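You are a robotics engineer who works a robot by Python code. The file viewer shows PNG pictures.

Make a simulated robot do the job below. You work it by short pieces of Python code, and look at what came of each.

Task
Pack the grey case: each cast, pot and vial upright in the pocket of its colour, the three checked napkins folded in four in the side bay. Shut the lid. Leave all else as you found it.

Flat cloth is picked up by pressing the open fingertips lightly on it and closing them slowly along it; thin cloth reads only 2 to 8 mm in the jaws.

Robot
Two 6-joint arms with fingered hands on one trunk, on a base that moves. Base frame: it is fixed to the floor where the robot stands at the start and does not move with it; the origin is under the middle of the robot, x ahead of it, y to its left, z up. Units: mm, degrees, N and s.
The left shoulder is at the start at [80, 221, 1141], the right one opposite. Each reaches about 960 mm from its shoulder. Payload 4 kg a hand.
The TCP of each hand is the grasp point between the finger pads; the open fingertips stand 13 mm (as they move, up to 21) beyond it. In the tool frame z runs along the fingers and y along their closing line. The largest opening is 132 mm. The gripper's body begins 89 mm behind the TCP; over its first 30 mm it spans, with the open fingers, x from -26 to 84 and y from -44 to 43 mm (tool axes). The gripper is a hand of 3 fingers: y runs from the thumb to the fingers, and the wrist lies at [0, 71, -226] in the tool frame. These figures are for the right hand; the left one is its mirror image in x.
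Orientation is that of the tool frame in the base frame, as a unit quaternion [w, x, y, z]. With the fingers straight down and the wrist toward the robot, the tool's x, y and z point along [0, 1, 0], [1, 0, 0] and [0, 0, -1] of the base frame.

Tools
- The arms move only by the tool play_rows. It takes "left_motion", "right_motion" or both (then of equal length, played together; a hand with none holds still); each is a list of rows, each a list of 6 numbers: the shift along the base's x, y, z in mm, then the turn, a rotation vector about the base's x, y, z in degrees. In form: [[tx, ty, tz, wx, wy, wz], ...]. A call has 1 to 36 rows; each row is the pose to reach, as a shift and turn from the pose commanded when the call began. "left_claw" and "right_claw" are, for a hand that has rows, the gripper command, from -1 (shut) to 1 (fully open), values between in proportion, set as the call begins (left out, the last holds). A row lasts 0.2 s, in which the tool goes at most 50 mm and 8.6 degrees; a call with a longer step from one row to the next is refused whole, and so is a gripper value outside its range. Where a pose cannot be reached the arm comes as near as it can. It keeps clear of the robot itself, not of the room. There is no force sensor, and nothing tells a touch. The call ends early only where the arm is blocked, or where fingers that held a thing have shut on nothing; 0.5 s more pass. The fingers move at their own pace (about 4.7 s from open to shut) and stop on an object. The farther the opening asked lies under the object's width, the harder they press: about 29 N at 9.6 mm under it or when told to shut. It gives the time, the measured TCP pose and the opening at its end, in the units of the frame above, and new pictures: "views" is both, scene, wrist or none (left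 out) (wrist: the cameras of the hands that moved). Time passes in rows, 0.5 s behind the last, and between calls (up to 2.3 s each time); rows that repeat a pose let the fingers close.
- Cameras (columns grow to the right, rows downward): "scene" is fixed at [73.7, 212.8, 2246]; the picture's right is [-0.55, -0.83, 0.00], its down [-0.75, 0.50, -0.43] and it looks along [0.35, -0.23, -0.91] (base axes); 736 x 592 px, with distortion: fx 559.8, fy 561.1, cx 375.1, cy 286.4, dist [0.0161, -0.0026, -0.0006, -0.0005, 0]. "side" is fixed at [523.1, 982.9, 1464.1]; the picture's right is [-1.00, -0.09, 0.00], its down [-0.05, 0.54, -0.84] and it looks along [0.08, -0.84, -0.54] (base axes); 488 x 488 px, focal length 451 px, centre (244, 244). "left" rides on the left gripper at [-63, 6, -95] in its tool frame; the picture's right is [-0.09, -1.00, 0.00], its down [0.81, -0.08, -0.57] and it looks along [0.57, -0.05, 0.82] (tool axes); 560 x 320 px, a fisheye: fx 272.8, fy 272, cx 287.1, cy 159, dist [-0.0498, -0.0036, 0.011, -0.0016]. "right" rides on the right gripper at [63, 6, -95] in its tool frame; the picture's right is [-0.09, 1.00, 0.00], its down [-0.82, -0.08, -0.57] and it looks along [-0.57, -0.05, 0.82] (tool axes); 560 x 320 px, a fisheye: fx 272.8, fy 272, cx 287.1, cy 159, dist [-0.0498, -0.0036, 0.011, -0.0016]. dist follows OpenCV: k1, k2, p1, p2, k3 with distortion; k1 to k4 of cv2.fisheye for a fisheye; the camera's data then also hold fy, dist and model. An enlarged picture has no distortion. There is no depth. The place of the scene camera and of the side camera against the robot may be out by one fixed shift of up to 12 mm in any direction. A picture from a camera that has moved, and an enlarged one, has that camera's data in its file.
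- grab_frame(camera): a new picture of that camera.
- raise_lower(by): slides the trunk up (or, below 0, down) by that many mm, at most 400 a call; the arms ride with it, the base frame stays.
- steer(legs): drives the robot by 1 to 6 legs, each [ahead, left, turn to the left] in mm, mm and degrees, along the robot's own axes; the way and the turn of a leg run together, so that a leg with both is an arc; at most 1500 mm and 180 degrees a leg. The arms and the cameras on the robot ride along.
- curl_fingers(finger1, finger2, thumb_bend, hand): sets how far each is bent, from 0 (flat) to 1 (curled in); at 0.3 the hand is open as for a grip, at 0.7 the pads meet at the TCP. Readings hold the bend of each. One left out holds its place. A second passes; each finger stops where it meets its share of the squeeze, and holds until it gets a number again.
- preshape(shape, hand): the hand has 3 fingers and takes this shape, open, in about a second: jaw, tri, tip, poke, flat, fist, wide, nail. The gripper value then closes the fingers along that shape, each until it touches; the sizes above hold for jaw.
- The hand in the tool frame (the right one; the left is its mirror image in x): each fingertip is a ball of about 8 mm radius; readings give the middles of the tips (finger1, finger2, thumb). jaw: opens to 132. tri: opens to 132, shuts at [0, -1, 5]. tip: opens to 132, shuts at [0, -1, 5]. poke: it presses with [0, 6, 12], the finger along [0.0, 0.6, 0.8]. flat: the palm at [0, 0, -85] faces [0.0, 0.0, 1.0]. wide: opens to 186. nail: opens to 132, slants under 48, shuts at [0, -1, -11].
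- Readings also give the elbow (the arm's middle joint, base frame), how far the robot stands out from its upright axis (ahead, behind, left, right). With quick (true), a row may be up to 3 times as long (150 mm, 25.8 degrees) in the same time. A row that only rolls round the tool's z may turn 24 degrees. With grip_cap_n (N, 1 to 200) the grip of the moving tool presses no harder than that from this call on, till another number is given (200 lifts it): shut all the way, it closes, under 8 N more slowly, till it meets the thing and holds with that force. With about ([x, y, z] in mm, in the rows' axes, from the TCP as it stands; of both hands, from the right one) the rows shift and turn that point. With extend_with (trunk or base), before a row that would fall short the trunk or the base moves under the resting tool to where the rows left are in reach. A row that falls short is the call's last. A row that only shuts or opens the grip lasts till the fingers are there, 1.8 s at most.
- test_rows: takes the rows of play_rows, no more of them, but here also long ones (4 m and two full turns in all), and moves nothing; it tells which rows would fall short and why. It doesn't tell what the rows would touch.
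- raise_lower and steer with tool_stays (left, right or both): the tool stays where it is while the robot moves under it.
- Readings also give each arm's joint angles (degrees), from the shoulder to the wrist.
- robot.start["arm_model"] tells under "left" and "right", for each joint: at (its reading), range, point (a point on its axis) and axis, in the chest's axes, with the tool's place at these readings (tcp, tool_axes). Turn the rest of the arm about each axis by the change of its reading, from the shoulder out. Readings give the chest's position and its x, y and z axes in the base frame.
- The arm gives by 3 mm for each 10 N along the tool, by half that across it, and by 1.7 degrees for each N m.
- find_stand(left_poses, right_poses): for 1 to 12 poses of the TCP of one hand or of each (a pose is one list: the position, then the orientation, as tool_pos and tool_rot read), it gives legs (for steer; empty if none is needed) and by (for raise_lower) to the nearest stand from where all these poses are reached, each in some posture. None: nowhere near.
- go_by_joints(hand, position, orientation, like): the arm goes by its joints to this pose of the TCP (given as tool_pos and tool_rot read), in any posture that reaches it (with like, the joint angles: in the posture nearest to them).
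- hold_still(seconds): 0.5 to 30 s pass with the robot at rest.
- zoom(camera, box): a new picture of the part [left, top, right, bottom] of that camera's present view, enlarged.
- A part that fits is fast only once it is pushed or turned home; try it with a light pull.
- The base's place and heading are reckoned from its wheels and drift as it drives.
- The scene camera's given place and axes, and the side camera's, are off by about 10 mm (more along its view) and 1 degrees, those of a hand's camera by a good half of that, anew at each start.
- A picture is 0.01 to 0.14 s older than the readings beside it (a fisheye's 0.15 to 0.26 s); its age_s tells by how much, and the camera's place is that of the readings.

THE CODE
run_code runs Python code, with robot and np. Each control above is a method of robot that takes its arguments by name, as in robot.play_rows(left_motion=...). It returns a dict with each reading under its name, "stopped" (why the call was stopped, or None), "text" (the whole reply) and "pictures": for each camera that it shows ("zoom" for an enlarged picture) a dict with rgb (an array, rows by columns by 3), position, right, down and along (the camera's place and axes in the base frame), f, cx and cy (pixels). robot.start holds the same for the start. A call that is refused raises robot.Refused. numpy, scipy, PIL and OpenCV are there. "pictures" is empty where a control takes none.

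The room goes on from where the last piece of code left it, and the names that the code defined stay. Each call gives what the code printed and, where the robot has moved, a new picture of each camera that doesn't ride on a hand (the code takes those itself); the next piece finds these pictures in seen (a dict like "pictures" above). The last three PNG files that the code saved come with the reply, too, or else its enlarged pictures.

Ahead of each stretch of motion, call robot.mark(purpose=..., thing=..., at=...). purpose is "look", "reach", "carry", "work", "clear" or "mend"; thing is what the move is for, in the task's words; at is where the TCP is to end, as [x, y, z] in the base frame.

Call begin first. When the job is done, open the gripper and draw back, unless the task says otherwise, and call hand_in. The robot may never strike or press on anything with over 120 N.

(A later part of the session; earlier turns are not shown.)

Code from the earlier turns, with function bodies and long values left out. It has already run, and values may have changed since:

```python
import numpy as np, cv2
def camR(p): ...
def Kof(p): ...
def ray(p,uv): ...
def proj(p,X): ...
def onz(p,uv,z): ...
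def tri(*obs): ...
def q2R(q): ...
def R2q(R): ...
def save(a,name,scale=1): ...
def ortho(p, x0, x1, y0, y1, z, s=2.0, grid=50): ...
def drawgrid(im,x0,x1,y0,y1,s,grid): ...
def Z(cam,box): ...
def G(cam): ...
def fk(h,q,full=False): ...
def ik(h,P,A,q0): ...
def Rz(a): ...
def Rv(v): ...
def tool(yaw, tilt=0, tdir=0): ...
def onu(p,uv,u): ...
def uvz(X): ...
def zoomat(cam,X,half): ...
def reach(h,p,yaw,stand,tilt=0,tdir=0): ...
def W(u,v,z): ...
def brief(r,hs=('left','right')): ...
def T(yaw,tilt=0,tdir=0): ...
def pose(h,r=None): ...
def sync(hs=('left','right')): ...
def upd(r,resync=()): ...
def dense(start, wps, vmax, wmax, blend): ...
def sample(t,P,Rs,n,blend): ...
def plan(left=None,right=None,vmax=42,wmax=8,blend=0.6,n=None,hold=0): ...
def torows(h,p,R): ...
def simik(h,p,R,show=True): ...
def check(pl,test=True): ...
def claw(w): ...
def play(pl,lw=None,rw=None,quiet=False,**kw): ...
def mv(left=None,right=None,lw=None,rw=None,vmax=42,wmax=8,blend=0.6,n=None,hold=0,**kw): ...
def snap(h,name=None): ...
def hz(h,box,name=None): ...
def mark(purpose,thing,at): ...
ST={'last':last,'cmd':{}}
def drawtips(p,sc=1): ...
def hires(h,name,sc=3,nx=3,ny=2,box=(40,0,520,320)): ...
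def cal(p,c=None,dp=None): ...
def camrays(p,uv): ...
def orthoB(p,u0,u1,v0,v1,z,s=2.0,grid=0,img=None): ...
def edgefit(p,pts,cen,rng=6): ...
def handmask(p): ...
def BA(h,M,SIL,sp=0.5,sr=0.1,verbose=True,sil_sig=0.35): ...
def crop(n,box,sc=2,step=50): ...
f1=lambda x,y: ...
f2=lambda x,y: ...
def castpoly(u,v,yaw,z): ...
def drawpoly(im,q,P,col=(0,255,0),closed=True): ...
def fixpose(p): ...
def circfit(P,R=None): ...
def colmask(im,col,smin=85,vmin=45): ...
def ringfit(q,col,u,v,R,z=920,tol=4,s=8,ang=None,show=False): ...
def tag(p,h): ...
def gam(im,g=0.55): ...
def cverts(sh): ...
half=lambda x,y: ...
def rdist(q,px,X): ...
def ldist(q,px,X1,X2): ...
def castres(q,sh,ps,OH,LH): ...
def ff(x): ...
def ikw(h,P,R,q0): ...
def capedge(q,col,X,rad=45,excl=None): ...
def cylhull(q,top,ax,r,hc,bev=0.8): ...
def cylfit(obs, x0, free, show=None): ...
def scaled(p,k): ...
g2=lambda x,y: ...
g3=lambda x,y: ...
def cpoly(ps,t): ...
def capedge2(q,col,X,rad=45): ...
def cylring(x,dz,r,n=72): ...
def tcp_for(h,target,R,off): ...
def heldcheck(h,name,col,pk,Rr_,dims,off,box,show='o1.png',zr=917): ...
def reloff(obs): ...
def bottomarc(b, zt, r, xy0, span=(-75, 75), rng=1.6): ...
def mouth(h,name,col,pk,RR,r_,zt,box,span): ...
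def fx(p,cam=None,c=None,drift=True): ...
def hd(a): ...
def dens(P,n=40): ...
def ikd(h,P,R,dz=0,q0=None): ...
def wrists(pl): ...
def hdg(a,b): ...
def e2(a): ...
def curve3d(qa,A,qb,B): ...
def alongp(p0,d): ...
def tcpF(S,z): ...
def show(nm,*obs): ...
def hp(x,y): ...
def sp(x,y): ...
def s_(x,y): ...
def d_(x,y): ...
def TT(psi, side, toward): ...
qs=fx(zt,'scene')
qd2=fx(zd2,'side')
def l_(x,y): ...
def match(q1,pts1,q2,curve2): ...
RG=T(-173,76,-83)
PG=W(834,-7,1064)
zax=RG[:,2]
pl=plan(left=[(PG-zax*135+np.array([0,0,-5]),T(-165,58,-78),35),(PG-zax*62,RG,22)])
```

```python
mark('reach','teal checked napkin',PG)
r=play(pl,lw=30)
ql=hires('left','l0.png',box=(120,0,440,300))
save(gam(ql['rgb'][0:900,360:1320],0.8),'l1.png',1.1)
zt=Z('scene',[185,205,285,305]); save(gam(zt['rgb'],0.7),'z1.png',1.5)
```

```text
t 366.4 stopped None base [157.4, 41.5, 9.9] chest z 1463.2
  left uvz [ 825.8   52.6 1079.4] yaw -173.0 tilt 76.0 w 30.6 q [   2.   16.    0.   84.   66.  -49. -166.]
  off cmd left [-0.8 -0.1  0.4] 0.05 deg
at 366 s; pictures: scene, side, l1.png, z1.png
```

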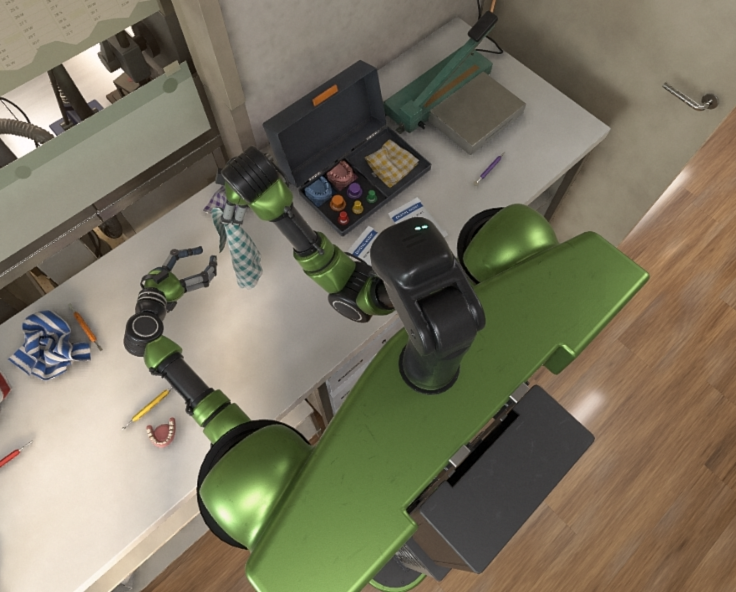

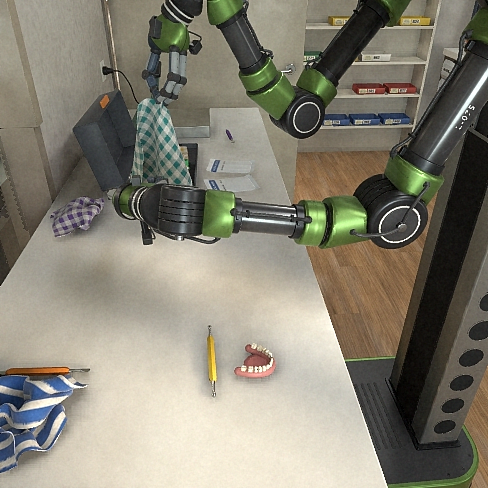

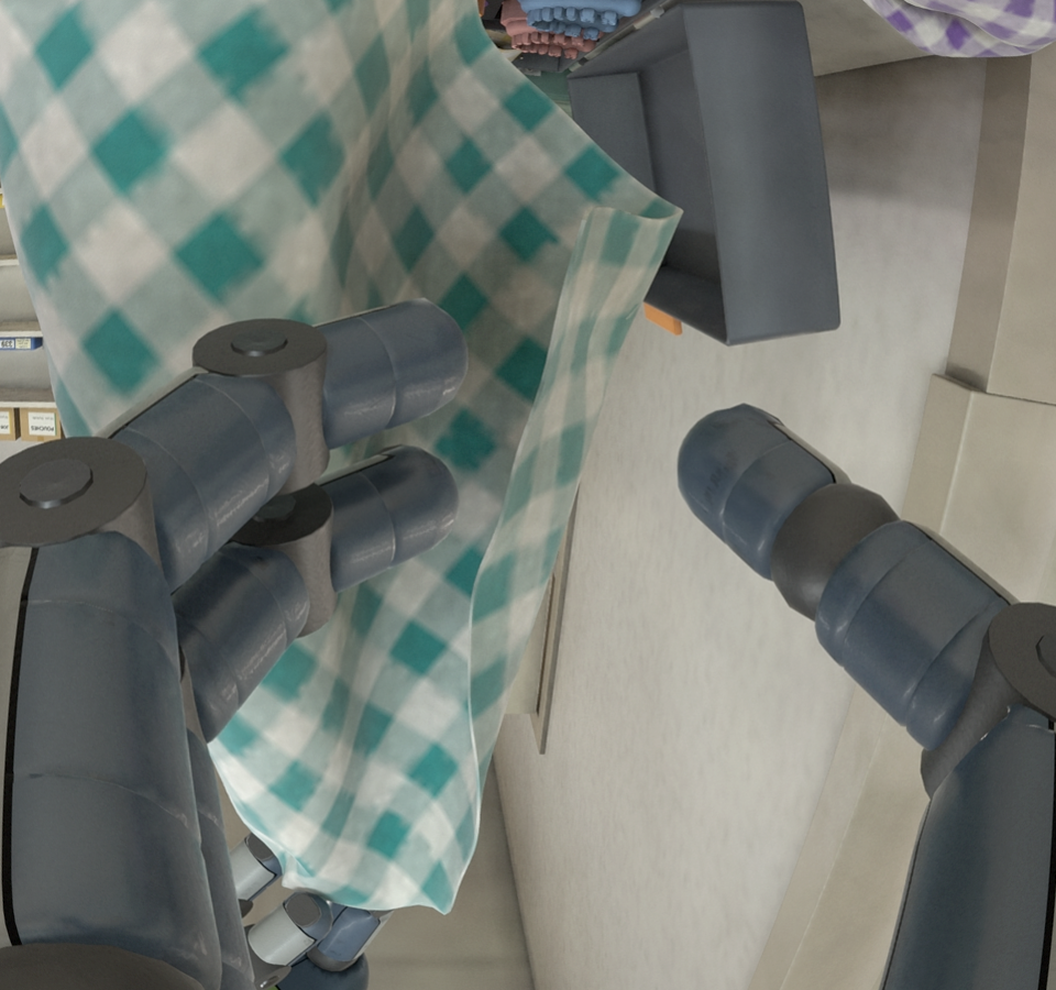

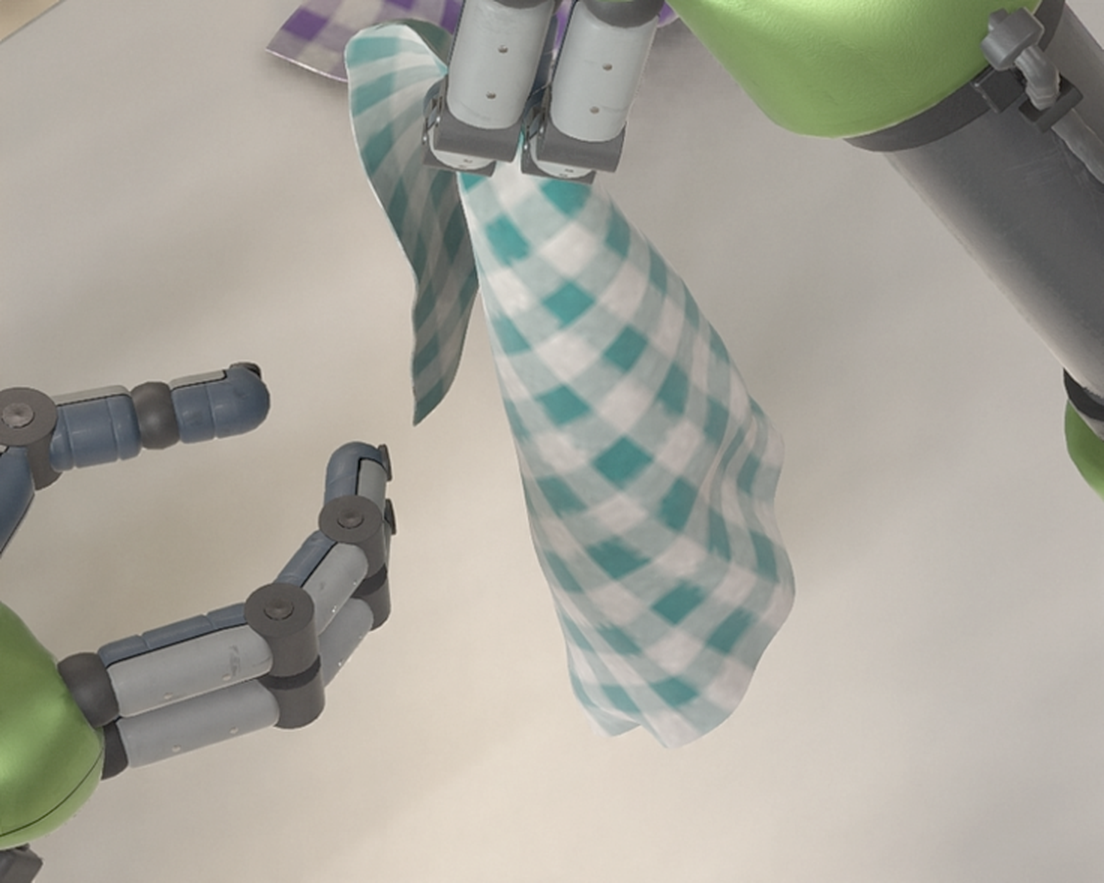

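```python
qs=fx(zt,'scene'); qlc=cal(ql)
def l_(x,y): return (x/1.1+360,y/1.1)
X=tri((qs,s_(416,425)),(qlc,l_(590,208))); print('T3',uvz(X[0]),np.round(X[1],1))
Gl=[l_(*a) for a in [(590,208),(565,290),(540,380),(510,480),(475,580),(470,700)]]
Gs=[s_(*a) for a in [(416,425),(411,365),(415,275),(390,220),(360,160),(348,80)]]
Gc=match(qlc,Gl,qs,Gs)
Hl=[l_(*a) for a in [(620,209),(655,218),(680,210)]]
Hs=[s_(*a) for a in [(416,425),(435,405),(450,382),(463,340),(476,290)]]
Hc=match(qlc,Hl,qs,Hs)
```

```text
T3 [ 831.3   12.  1044.7] [1. 1.]
[ 832.5   10.3 1045.2] [0. 0.]
[ 830.1    8.4 1060.3] [0.1 0.1]
[ 828.1    5.1 1077.8] [0.1 0.1]
[ 825.1    0.4 1099.1] [0.1 0.1]
[ 820.3   -3.  1122.4] [0. 0.]
[ 821.2   -3.3 1152. ] [0.1 0.1]
[ 843.4  -14.2 1044.9] [0. 0.]
[ 853.5  -25.6 1045.6] [0.6 0.6]
[ 857.4  -25.9 1042.3] [2.2 2.2]
at 366 s; pictures: none, as the robot has not moved
```

```python
PG=W(837.5,-9,1067.5)
mark('reach','teal checked napkin',PG)
pl=plan(left=[(W(832,18,1073),RG,16),(PG,RG,12)]); check(pl)
r=play(pl)
p=G('left'); a=gam(p['rgb'],0.8)
r=mv(left=[(PG,RG)],lw=0,n=1,hold=3,grip_cap_n=15); print(r['left_fingertips'])
p=G('left'); save(np.vstack([a,gam(p['rgb'],0.8)]),'l.png',1.7)
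zt=Z('scene',[185,205,285,305]); save(gam(zt['rgb'],0.7),'z1.png',1.5)
```

```text
left rows 5 maxerr 0 at 1 min [  -5.   17.    0.   79.   65.  -47. -166.] max [   0.   18.    0.   83.   66.  -41. -166.] end [  -5.   18.    0.   79.   65.  -41. -166.]
every row is in reach
left fingertips at the last pose, as now bent (base frame): [[805.0, 118.0, 1055.0], [807.0, 113.0, 1079.0], [851.0, 130.0, 1067.0]]
t 368.1 stopped None base [157.4, 41.5, 9.9] chest z 1463.2
  left uvz [ 837.    -9.8 1067.8] yaw -173.0 tilt 76.0 w 30.6 q [  -5.   18.    0.   80.   64.  -41. -165.]
  off cmd left [-0.5 -0.8  0.3] 0.05 deg
t 371.1 stopped None base [157.4, 41.5, 9.9] chest z 1463.2
  left uvz [ 837.    -9.6 1067.7] yaw -173.0 tilt 76.0 w 0.0 q [  -5.   18.    0.   80.   64.  -41. -165.]
  off cmd left [-0.5 -0.6  0.2] 0.05 deg
[[-11.7, 4.3, 5.9], [11.9, 3.0, 6.2], [1.3, -9.5, 3.9]]
at 373 s; pictures: scene, side, l.png, z1.png
```

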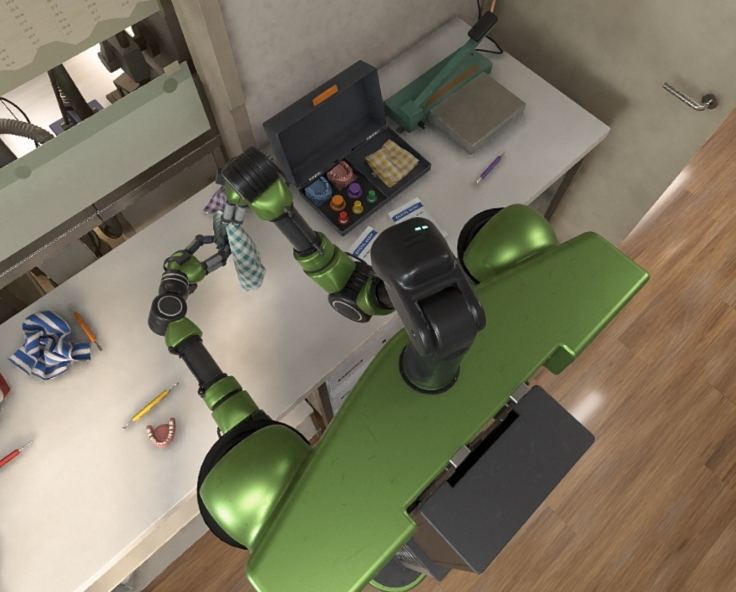

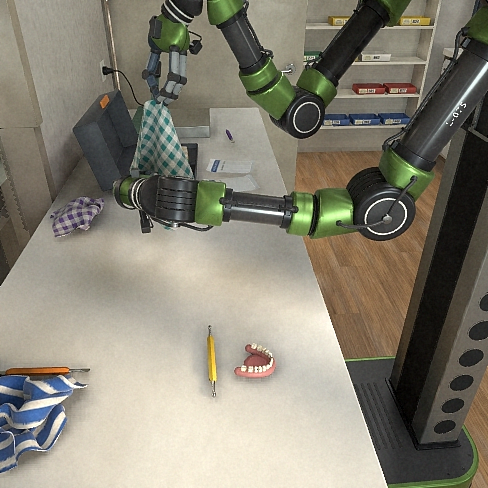

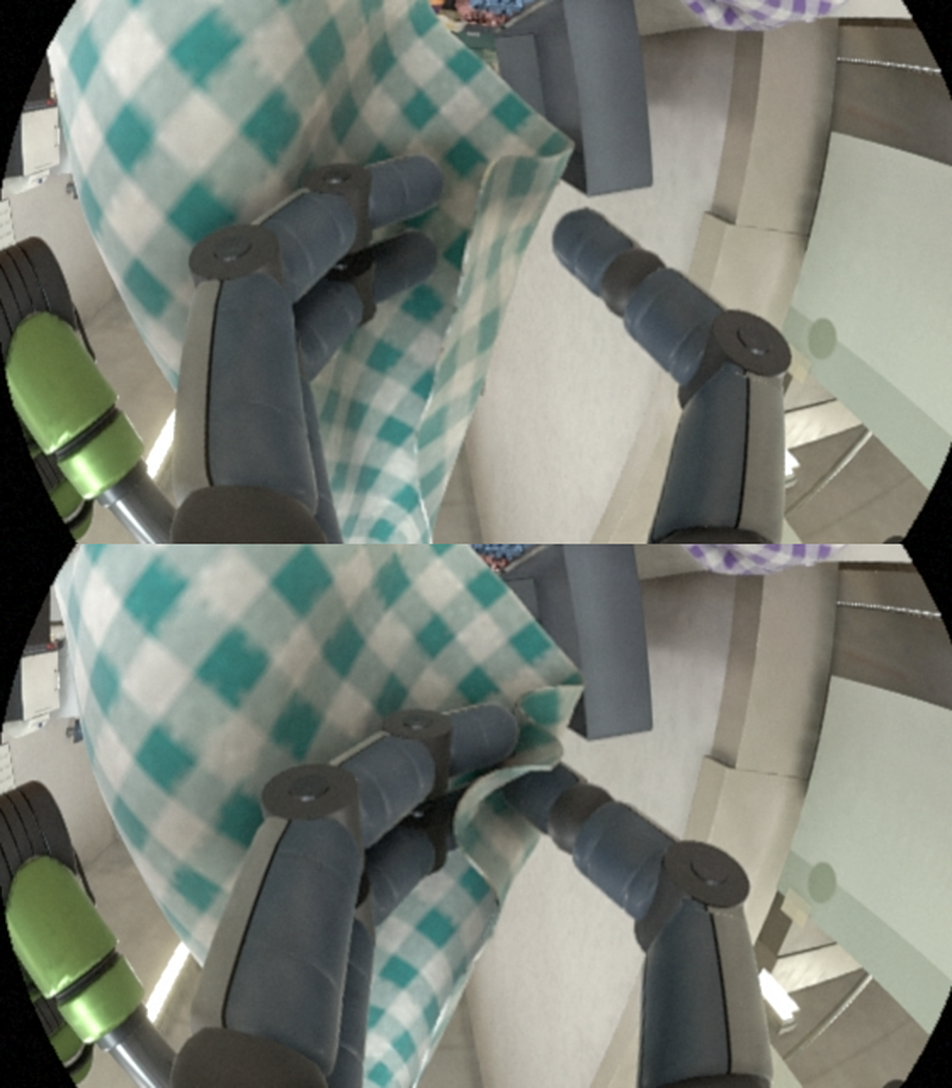

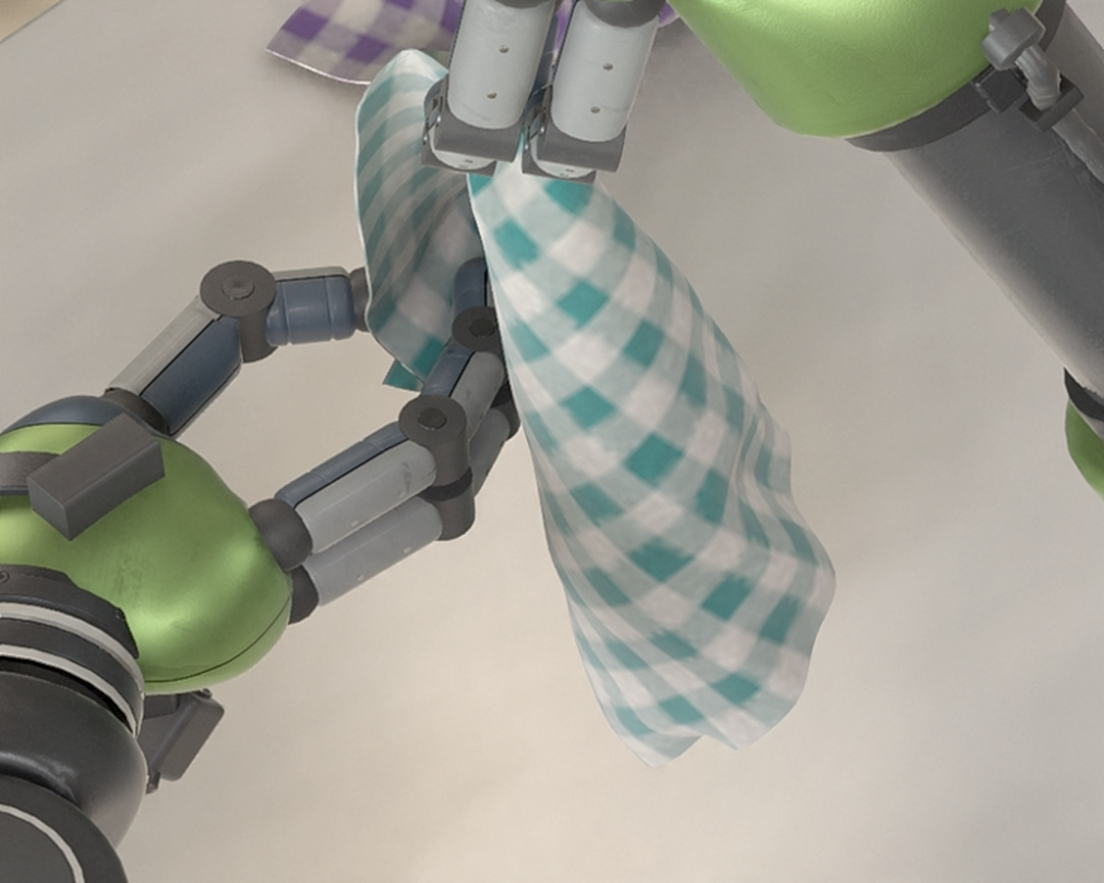

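```python
from scipy.spatial.transform import Rotation as Ro, Slerp
def slerpR(A,B,f): return Slerp([0,1],Ro.from_matrix([A,B]))(f).as_matrix()
PL0,RL0=ST['cmd']['left']; PR0,RR0_=ST['cmd']['right']
PL1,RL1=W(850,82,1178),T(-176,0,90); PR1,RR1=W(848,-102,1152),T(176,3,90)
d0=PR0-PL0; d1=PR1-PL1
def dirs(f):
    a=d0/np.linalg.norm(d0); b=d1/np.linalg.norm(d1); om=np.arccos(a@b)
    return (np.sin((1-f)*om)*a+np.sin(f*om)*b)/np.sin(om)*((1-f)*np.linalg.norm(d0)+f*np.linalg.norm(d1))
Lw=[];Rw=[]
for f in np.linspace(0,1,7)[1:]:
    m=(1-f)*(PL0+PR0)/2+f*(PL1+PR1)/2
    Lw.append((m-dirs(f)/2,slerpR(RL0,RL1,f))); Rw.append((m+dirs(f)/2,slerpR(RR0_,RR1,f)))
pl=plan(left=Lw,right=Rw,n=13)
check(pl); print(wrists(pl)); print(np.round(np.linalg.norm(pl['left'][0]-pl['right'][0],axis=1)))
```

```text
left rows 13 maxerr 0 at 11 min [ -17.   19.    0.   82.  -13.  -93. -164.] max [  -4.   41.    0.   93.   56.  -45. -153.] end [ -17.   41.    0.   90.  -13.  -93. -164.]
right rows 13 maxerr 0 at 10 min [ -17.   35.    0.   95.  -21. -110. -167.] max [  -9.   36.    0.  114.   -7.  -91. -132.] end [  -9.   36.    0.   95.   -7.  -91. -167.]
every row is in reach
left fingertips at the last pose, as now bent (base frame): [[818.0, 229.0, 1173.0], [824.0, 206.0, 1173.0], [833.0, 221.0, 1175.0]]
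right fingertips at the last pose, as now bent (base frame): [[852.0, 24.0, 1148.0], [848.0, 48.0, 1149.0], [862.0, 37.0, 1150.0]]
[408. 398. 385. 372. 356. 340. 321. 301. 280. 258. 235. 210. 188.]
[178. 179. 179. 180. 180. 181. 181. 182. 182. 183. 183. 184. 186.]
at 373 s; pictures: scene, side
```

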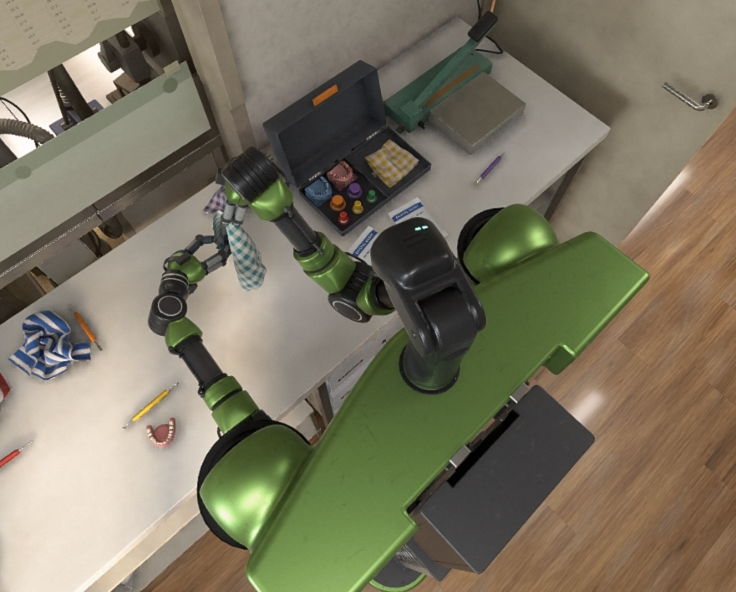

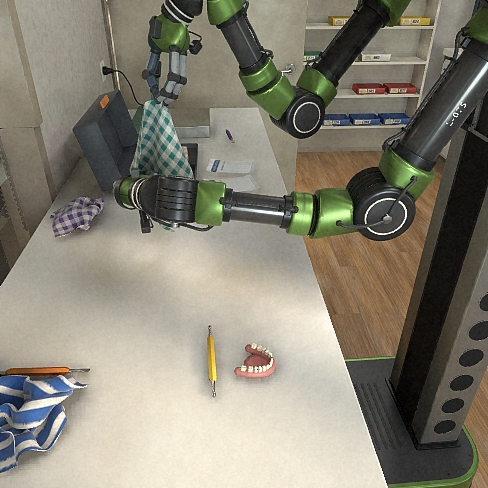

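```python
mark('work','teal checked napkin',PR1)
r=play(pl); print(r['right_fingertips'],r['left_fingertips'])
p=G('left'); pr=G('right'); save(gam(np.vstack([p['rgb'],pr['rgb']]),0.8),'lr.png',1.7)
zd2=Z('side',[50,100,210,260]); save(gam(zd2['rgb'],0.8),'z2.png',2)
zt=Z('scene',[150,170,290,310]); save(gam(zt['rgb'],0.8),'z1.png',1.4)
```

```text
t 376.4 stopped None base [157.4, 41.5, 9.9] chest z 1463.2
  left uvz [ 848.8   81.4 1179. ] yaw -175.9 tilt 0.2 w 0.0 q [ -18.   41.    0.   91.  -14.  -94. -164.]
  right uvz [ 848.2 -103.6 1152. ] yaw 175.8 tilt 3.4 w 1.4 q [  -9.   36.    0.   96.   -6.  -92. -167.]
  off cmd left [-1.2 -0.6  1. ] 0.21 deg
  off cmd right [ 0.2 -1.6  0. ] 0.57 deg
[[12.0, 1.4, 3.7], [-11.9, 5.0, 4.6], [0.1, -9.5, 2.9]] [[-12.1, 2.7, 6.4], [11.9, 3.0, 6.2], [1.3, -9.5, 3.9]]
at 378 s; pictures: scene, side, lr.png, z2.png, z1.png
```

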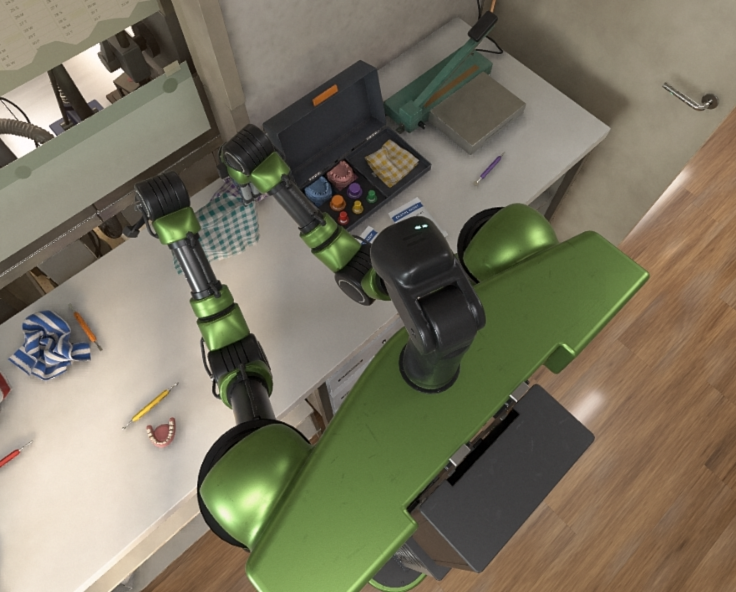

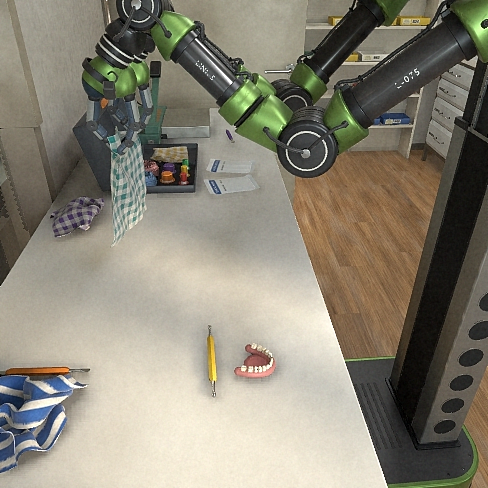

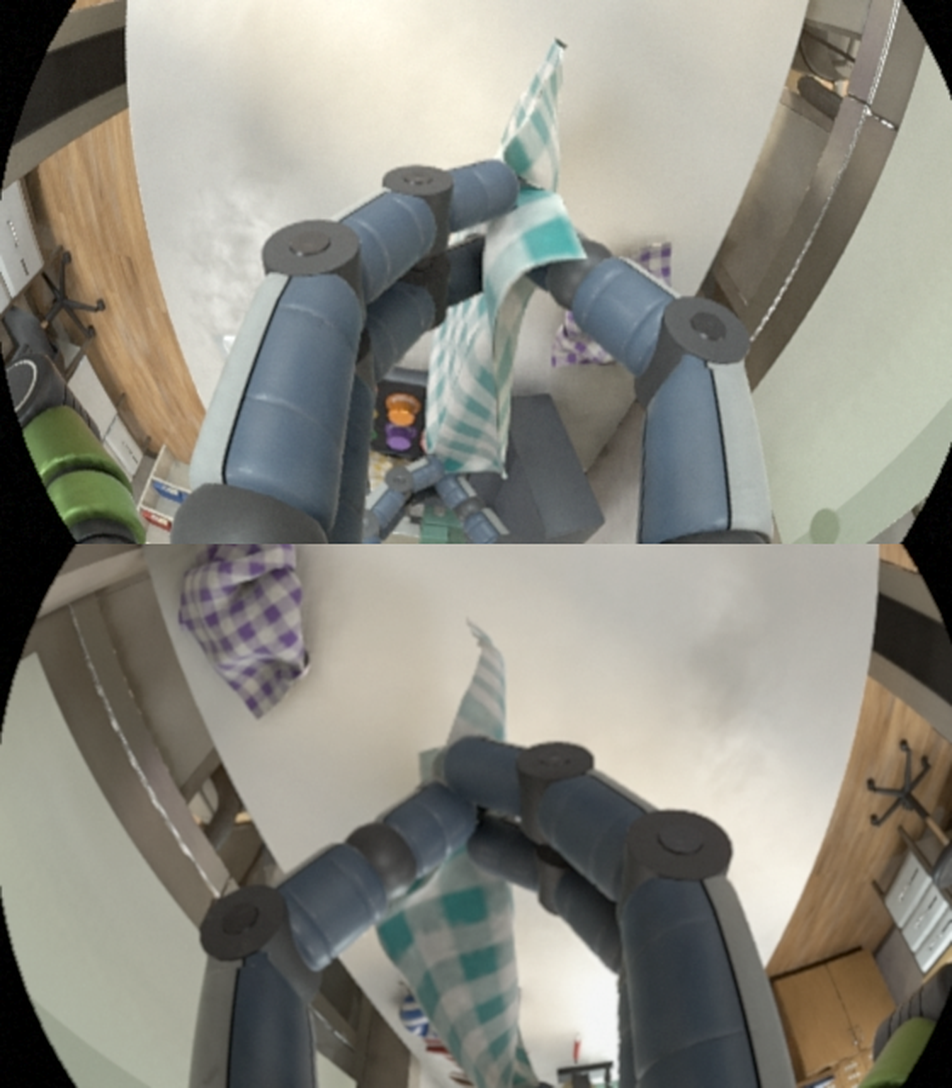

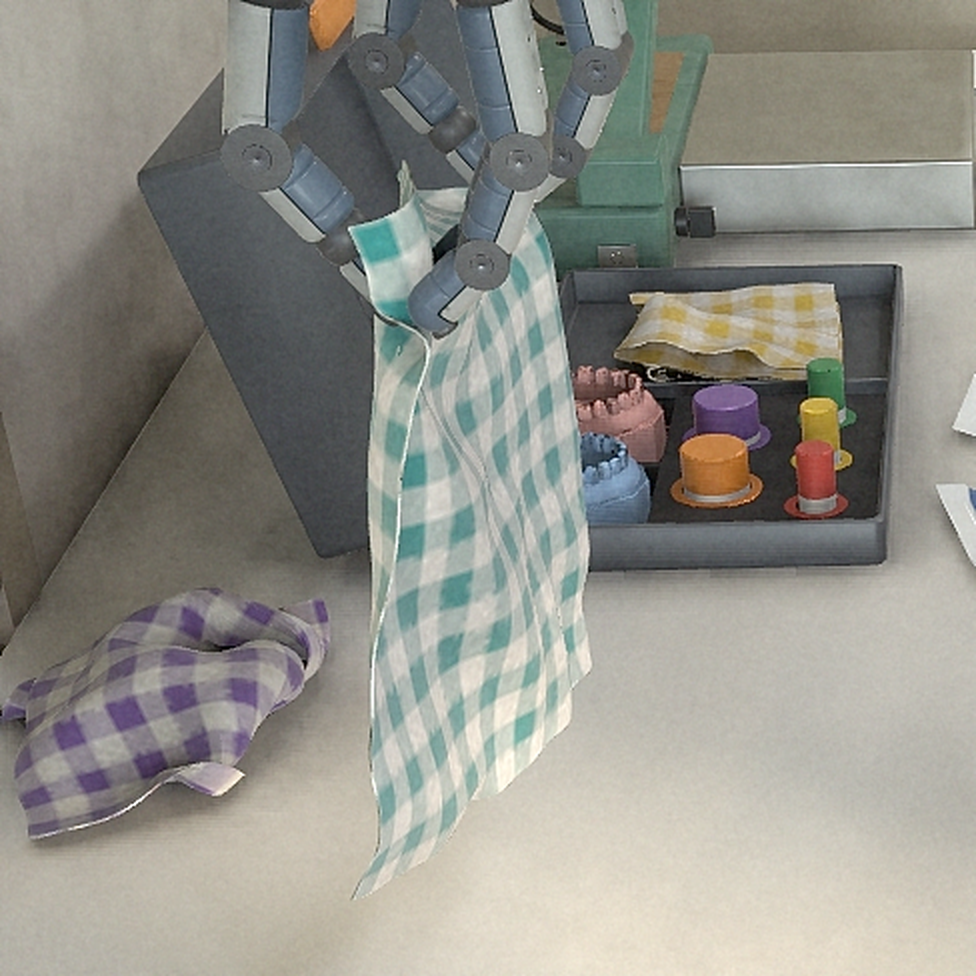

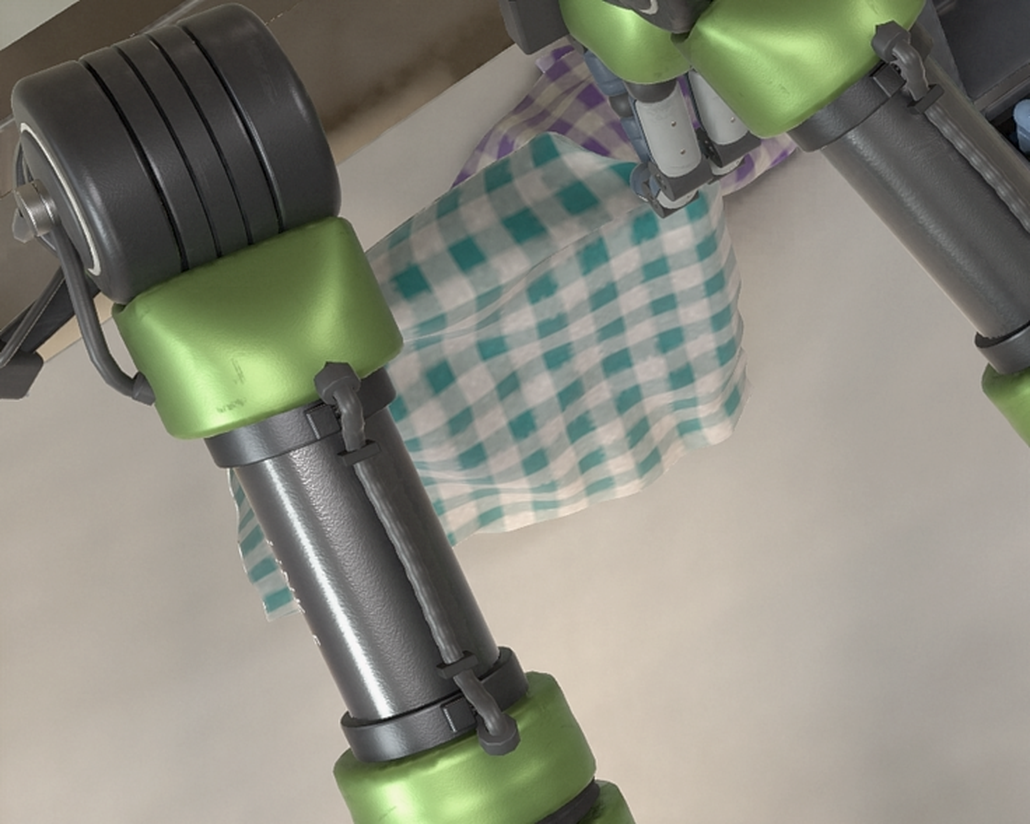

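```python
zd2=Z('side',[100,190,165,255]); save(gam(zd2['rgb'],0.8),'z2.png',2)
zt=Z('scene',[170,205,270,285]); save(gam(zt['rgb'],0.8),'z1.png',1.5)
pr=hires('right','r0.png',box=(220,20,340,140)); save(gam(pr['rgb'][60:420,660:1020],0.9),'r1.png',2)
```

```text
at 378 s; pictures: z2.png, z1.png, r1.png
```

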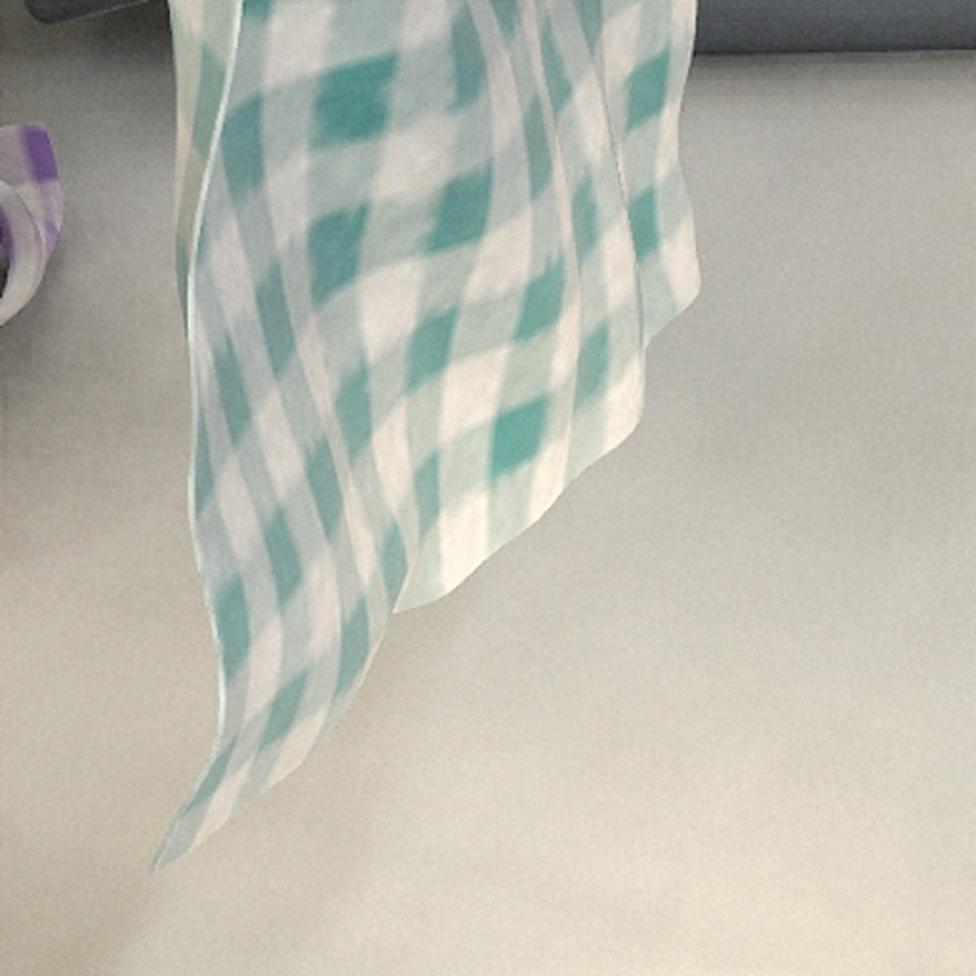

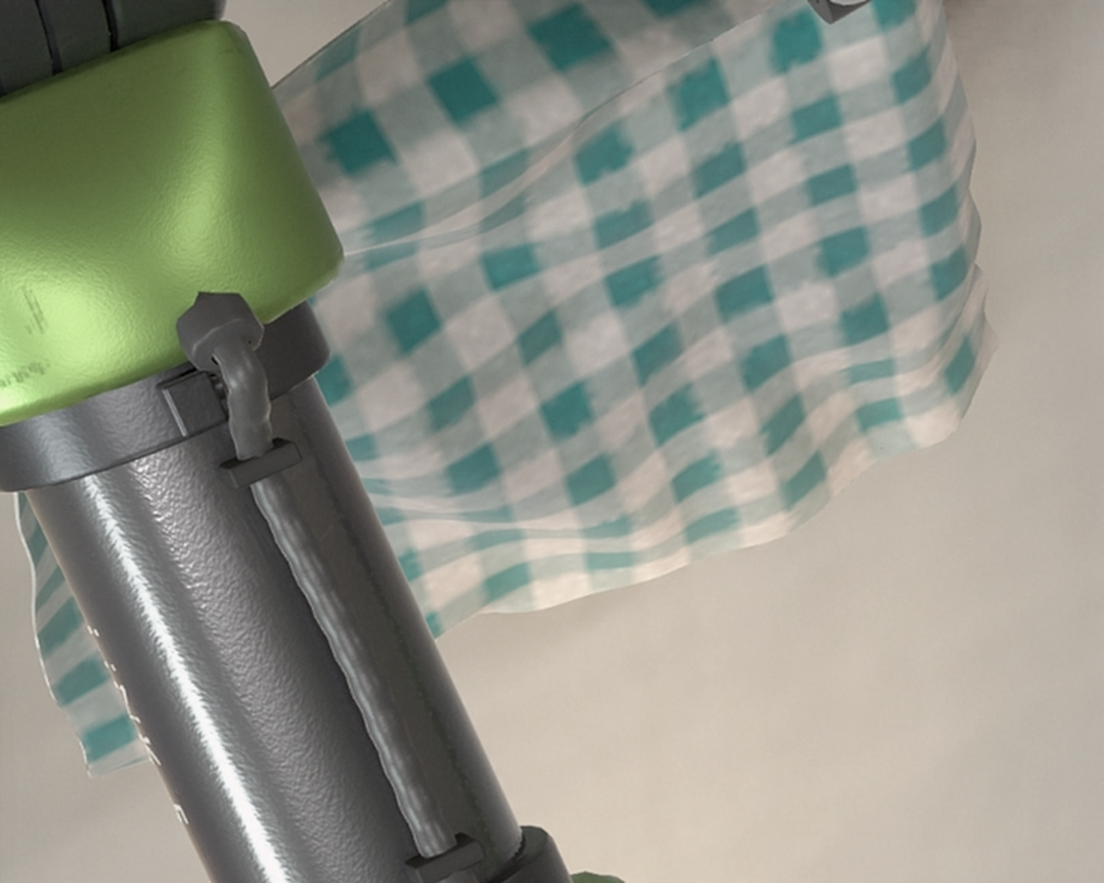

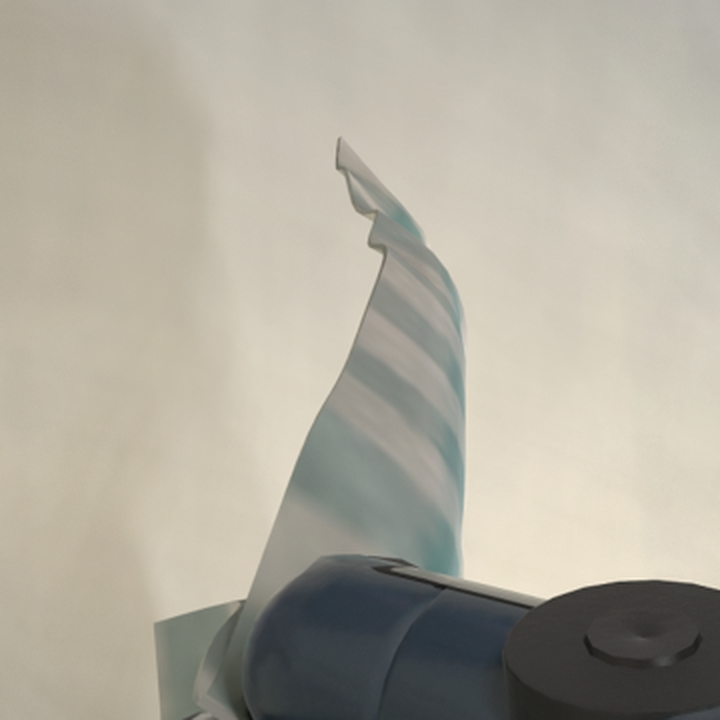

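```python
qs=fx(zt,'scene'); qd2=fx(zd2,'side'); qr=cal(pr)
X=tri((qs,s_(90,778)),(qd2,d_(152,873))); print('C',uvz(X[0]),np.round(X[1],1))
X=tri((qs,s_(997,347)),(qr,(340/2+660,137/2+60))); print('Wc',uvz(X[0]),np.round(X[1],1))
Bd=[d_(*a) for a in [(300,765),(400,610),(445,595),(545,515),(640,425),(698,295)]]
Bs=[s_(*a) for a in [(90,778),(150,763),(435,640),(490,612),(560,607),(690,563),(790,532),(880,455),(955,435),(997,347)]]
_=match(qd2,Bd,qs,Bs)
```

```text
C [889.5 115.7 977.4] [0.2 0.2]
Wc [ 851.7 -108.9  957.3] [1.5 1.5]
[885.3  41.  947.6] [0.1 0.1]
[871.8  21.9 962. ] [0.1 0.1]
[866.8  12.8 959. ] [0. 0.]
[856.1 -16.4 955.5] [0.1 0.1]
[844.8 -43.2 955.8] [0.1 0.1]
[840.1 -86.2 955.7] [0. 0.]
at 378 s; pictures: none, as the robot has not moved
```

```python
prof=[(858,1100,22),(840,1085,24),(762,1061,34),(714,1016,34),(691,980,28)]
Rw=[(W(u,-102,z),RR1,s) for u,z,s in prof]
Lw=[(W(u-8,83,z+7),RL1,s) for u,z,s in prof]
pl=plan(left=Lw,right=Rw); check(pl); print(np.round(np.linalg.norm(pl['left'][0]-pl['right'][0],axis=1)))
mark('work','teal checked napkin',Rw[-1][0])
```

```text
left rows 11 maxerr 0 at 8 min [ -24.    6.    0.   88.  -18.  -91. -164.] max [ -17.   40.    0.  110.  -13.  -80. -155.] end [ -24.    6.    0.  110.  -18.  -80. -155.]
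right rows 11 maxerr 0 at 7 min [ -14.    3.    0.   91.  -10.  -89. -167.] max [  -9.   35.    0.  113.   -7.  -77. -162.] end [ -14.    3.    0.  113.  -10.  -77. -162.]
every row is in reach
left fingertips at the last pose, as now bent (base frame): [[654.0, 204.0, 982.0], [659.0, 180.0, 982.0], [668.0, 195.0, 984.0]]
right fingertips at the last pose, as now bent (base frame): [[699.0, -1.0, 976.0], [693.0, 23.0, 977.0], [707.0, 12.0, 978.0]]
[186. 186. 186. 186. 185. 185. 185. 185. 185. 185. 185.]
at 378 s; pictures: scene, side
```

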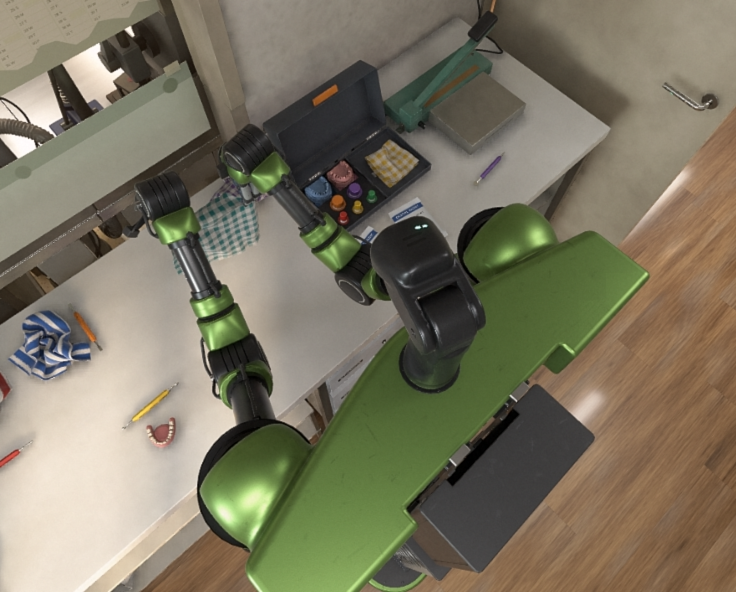

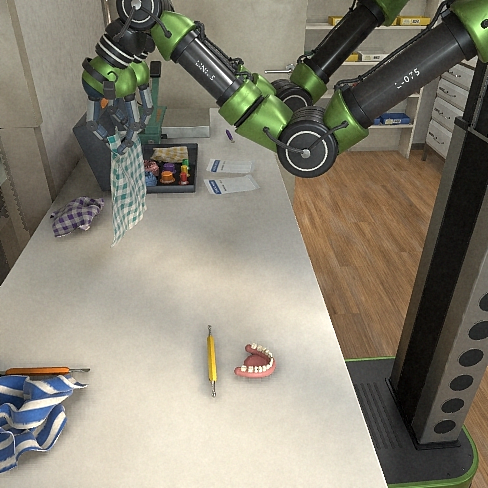

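```python
r=play(pl); print(r['right_fingertips'],r['left_fingertips'])
p=G('left'); pr=G('right'); save(gam(np.vstack([p['rgb'],pr['rgb']]),0.8),'lr.png',1.7)
zd2=Z('side',[95,180,225,310]); save(gam(zd2['rgb'],0.8),'z2.png',2)
zt=Z('scene',[170,205,310,345]); qs=fx(zt,'scene'); save(gam(orthoB(qs,660,920,-170,160,902,s=3.0,grid=20),0.8),'o.png',1)
```

```text
t 381.9 stopped None base [157.4, 41.5, 9.9] chest z 1463.2
  left uvz [681.6  83.2 987.5] yaw -175.9 tilt 0.2 w 0.0 q [ -24.    6.    0.  111.  -18.  -80. -155.]
  right uvz [ 691.1 -102.9  981. ] yaw 175.8 tilt 3.1 w 1.4 q [ -14.    3.    0.  113.  -10.  -77. -162.]
  off cmd left [-1.4  0.2  0.5] 0.21 deg
  off cmd right [ 0.1 -0.9  1. ] 0.30 deg
[[12.0, 1.4, 3.7], [-11.9, 5.0, 4.6], [0.1, -9.5, 2.9]] [[-12.1, 2.7, 6.4], [11.9, 3.0, 6.2], [1.3, -9.5, 3.9]]
at 382 s; pictures: scene, side, lr.png, z2.png, o.png
```

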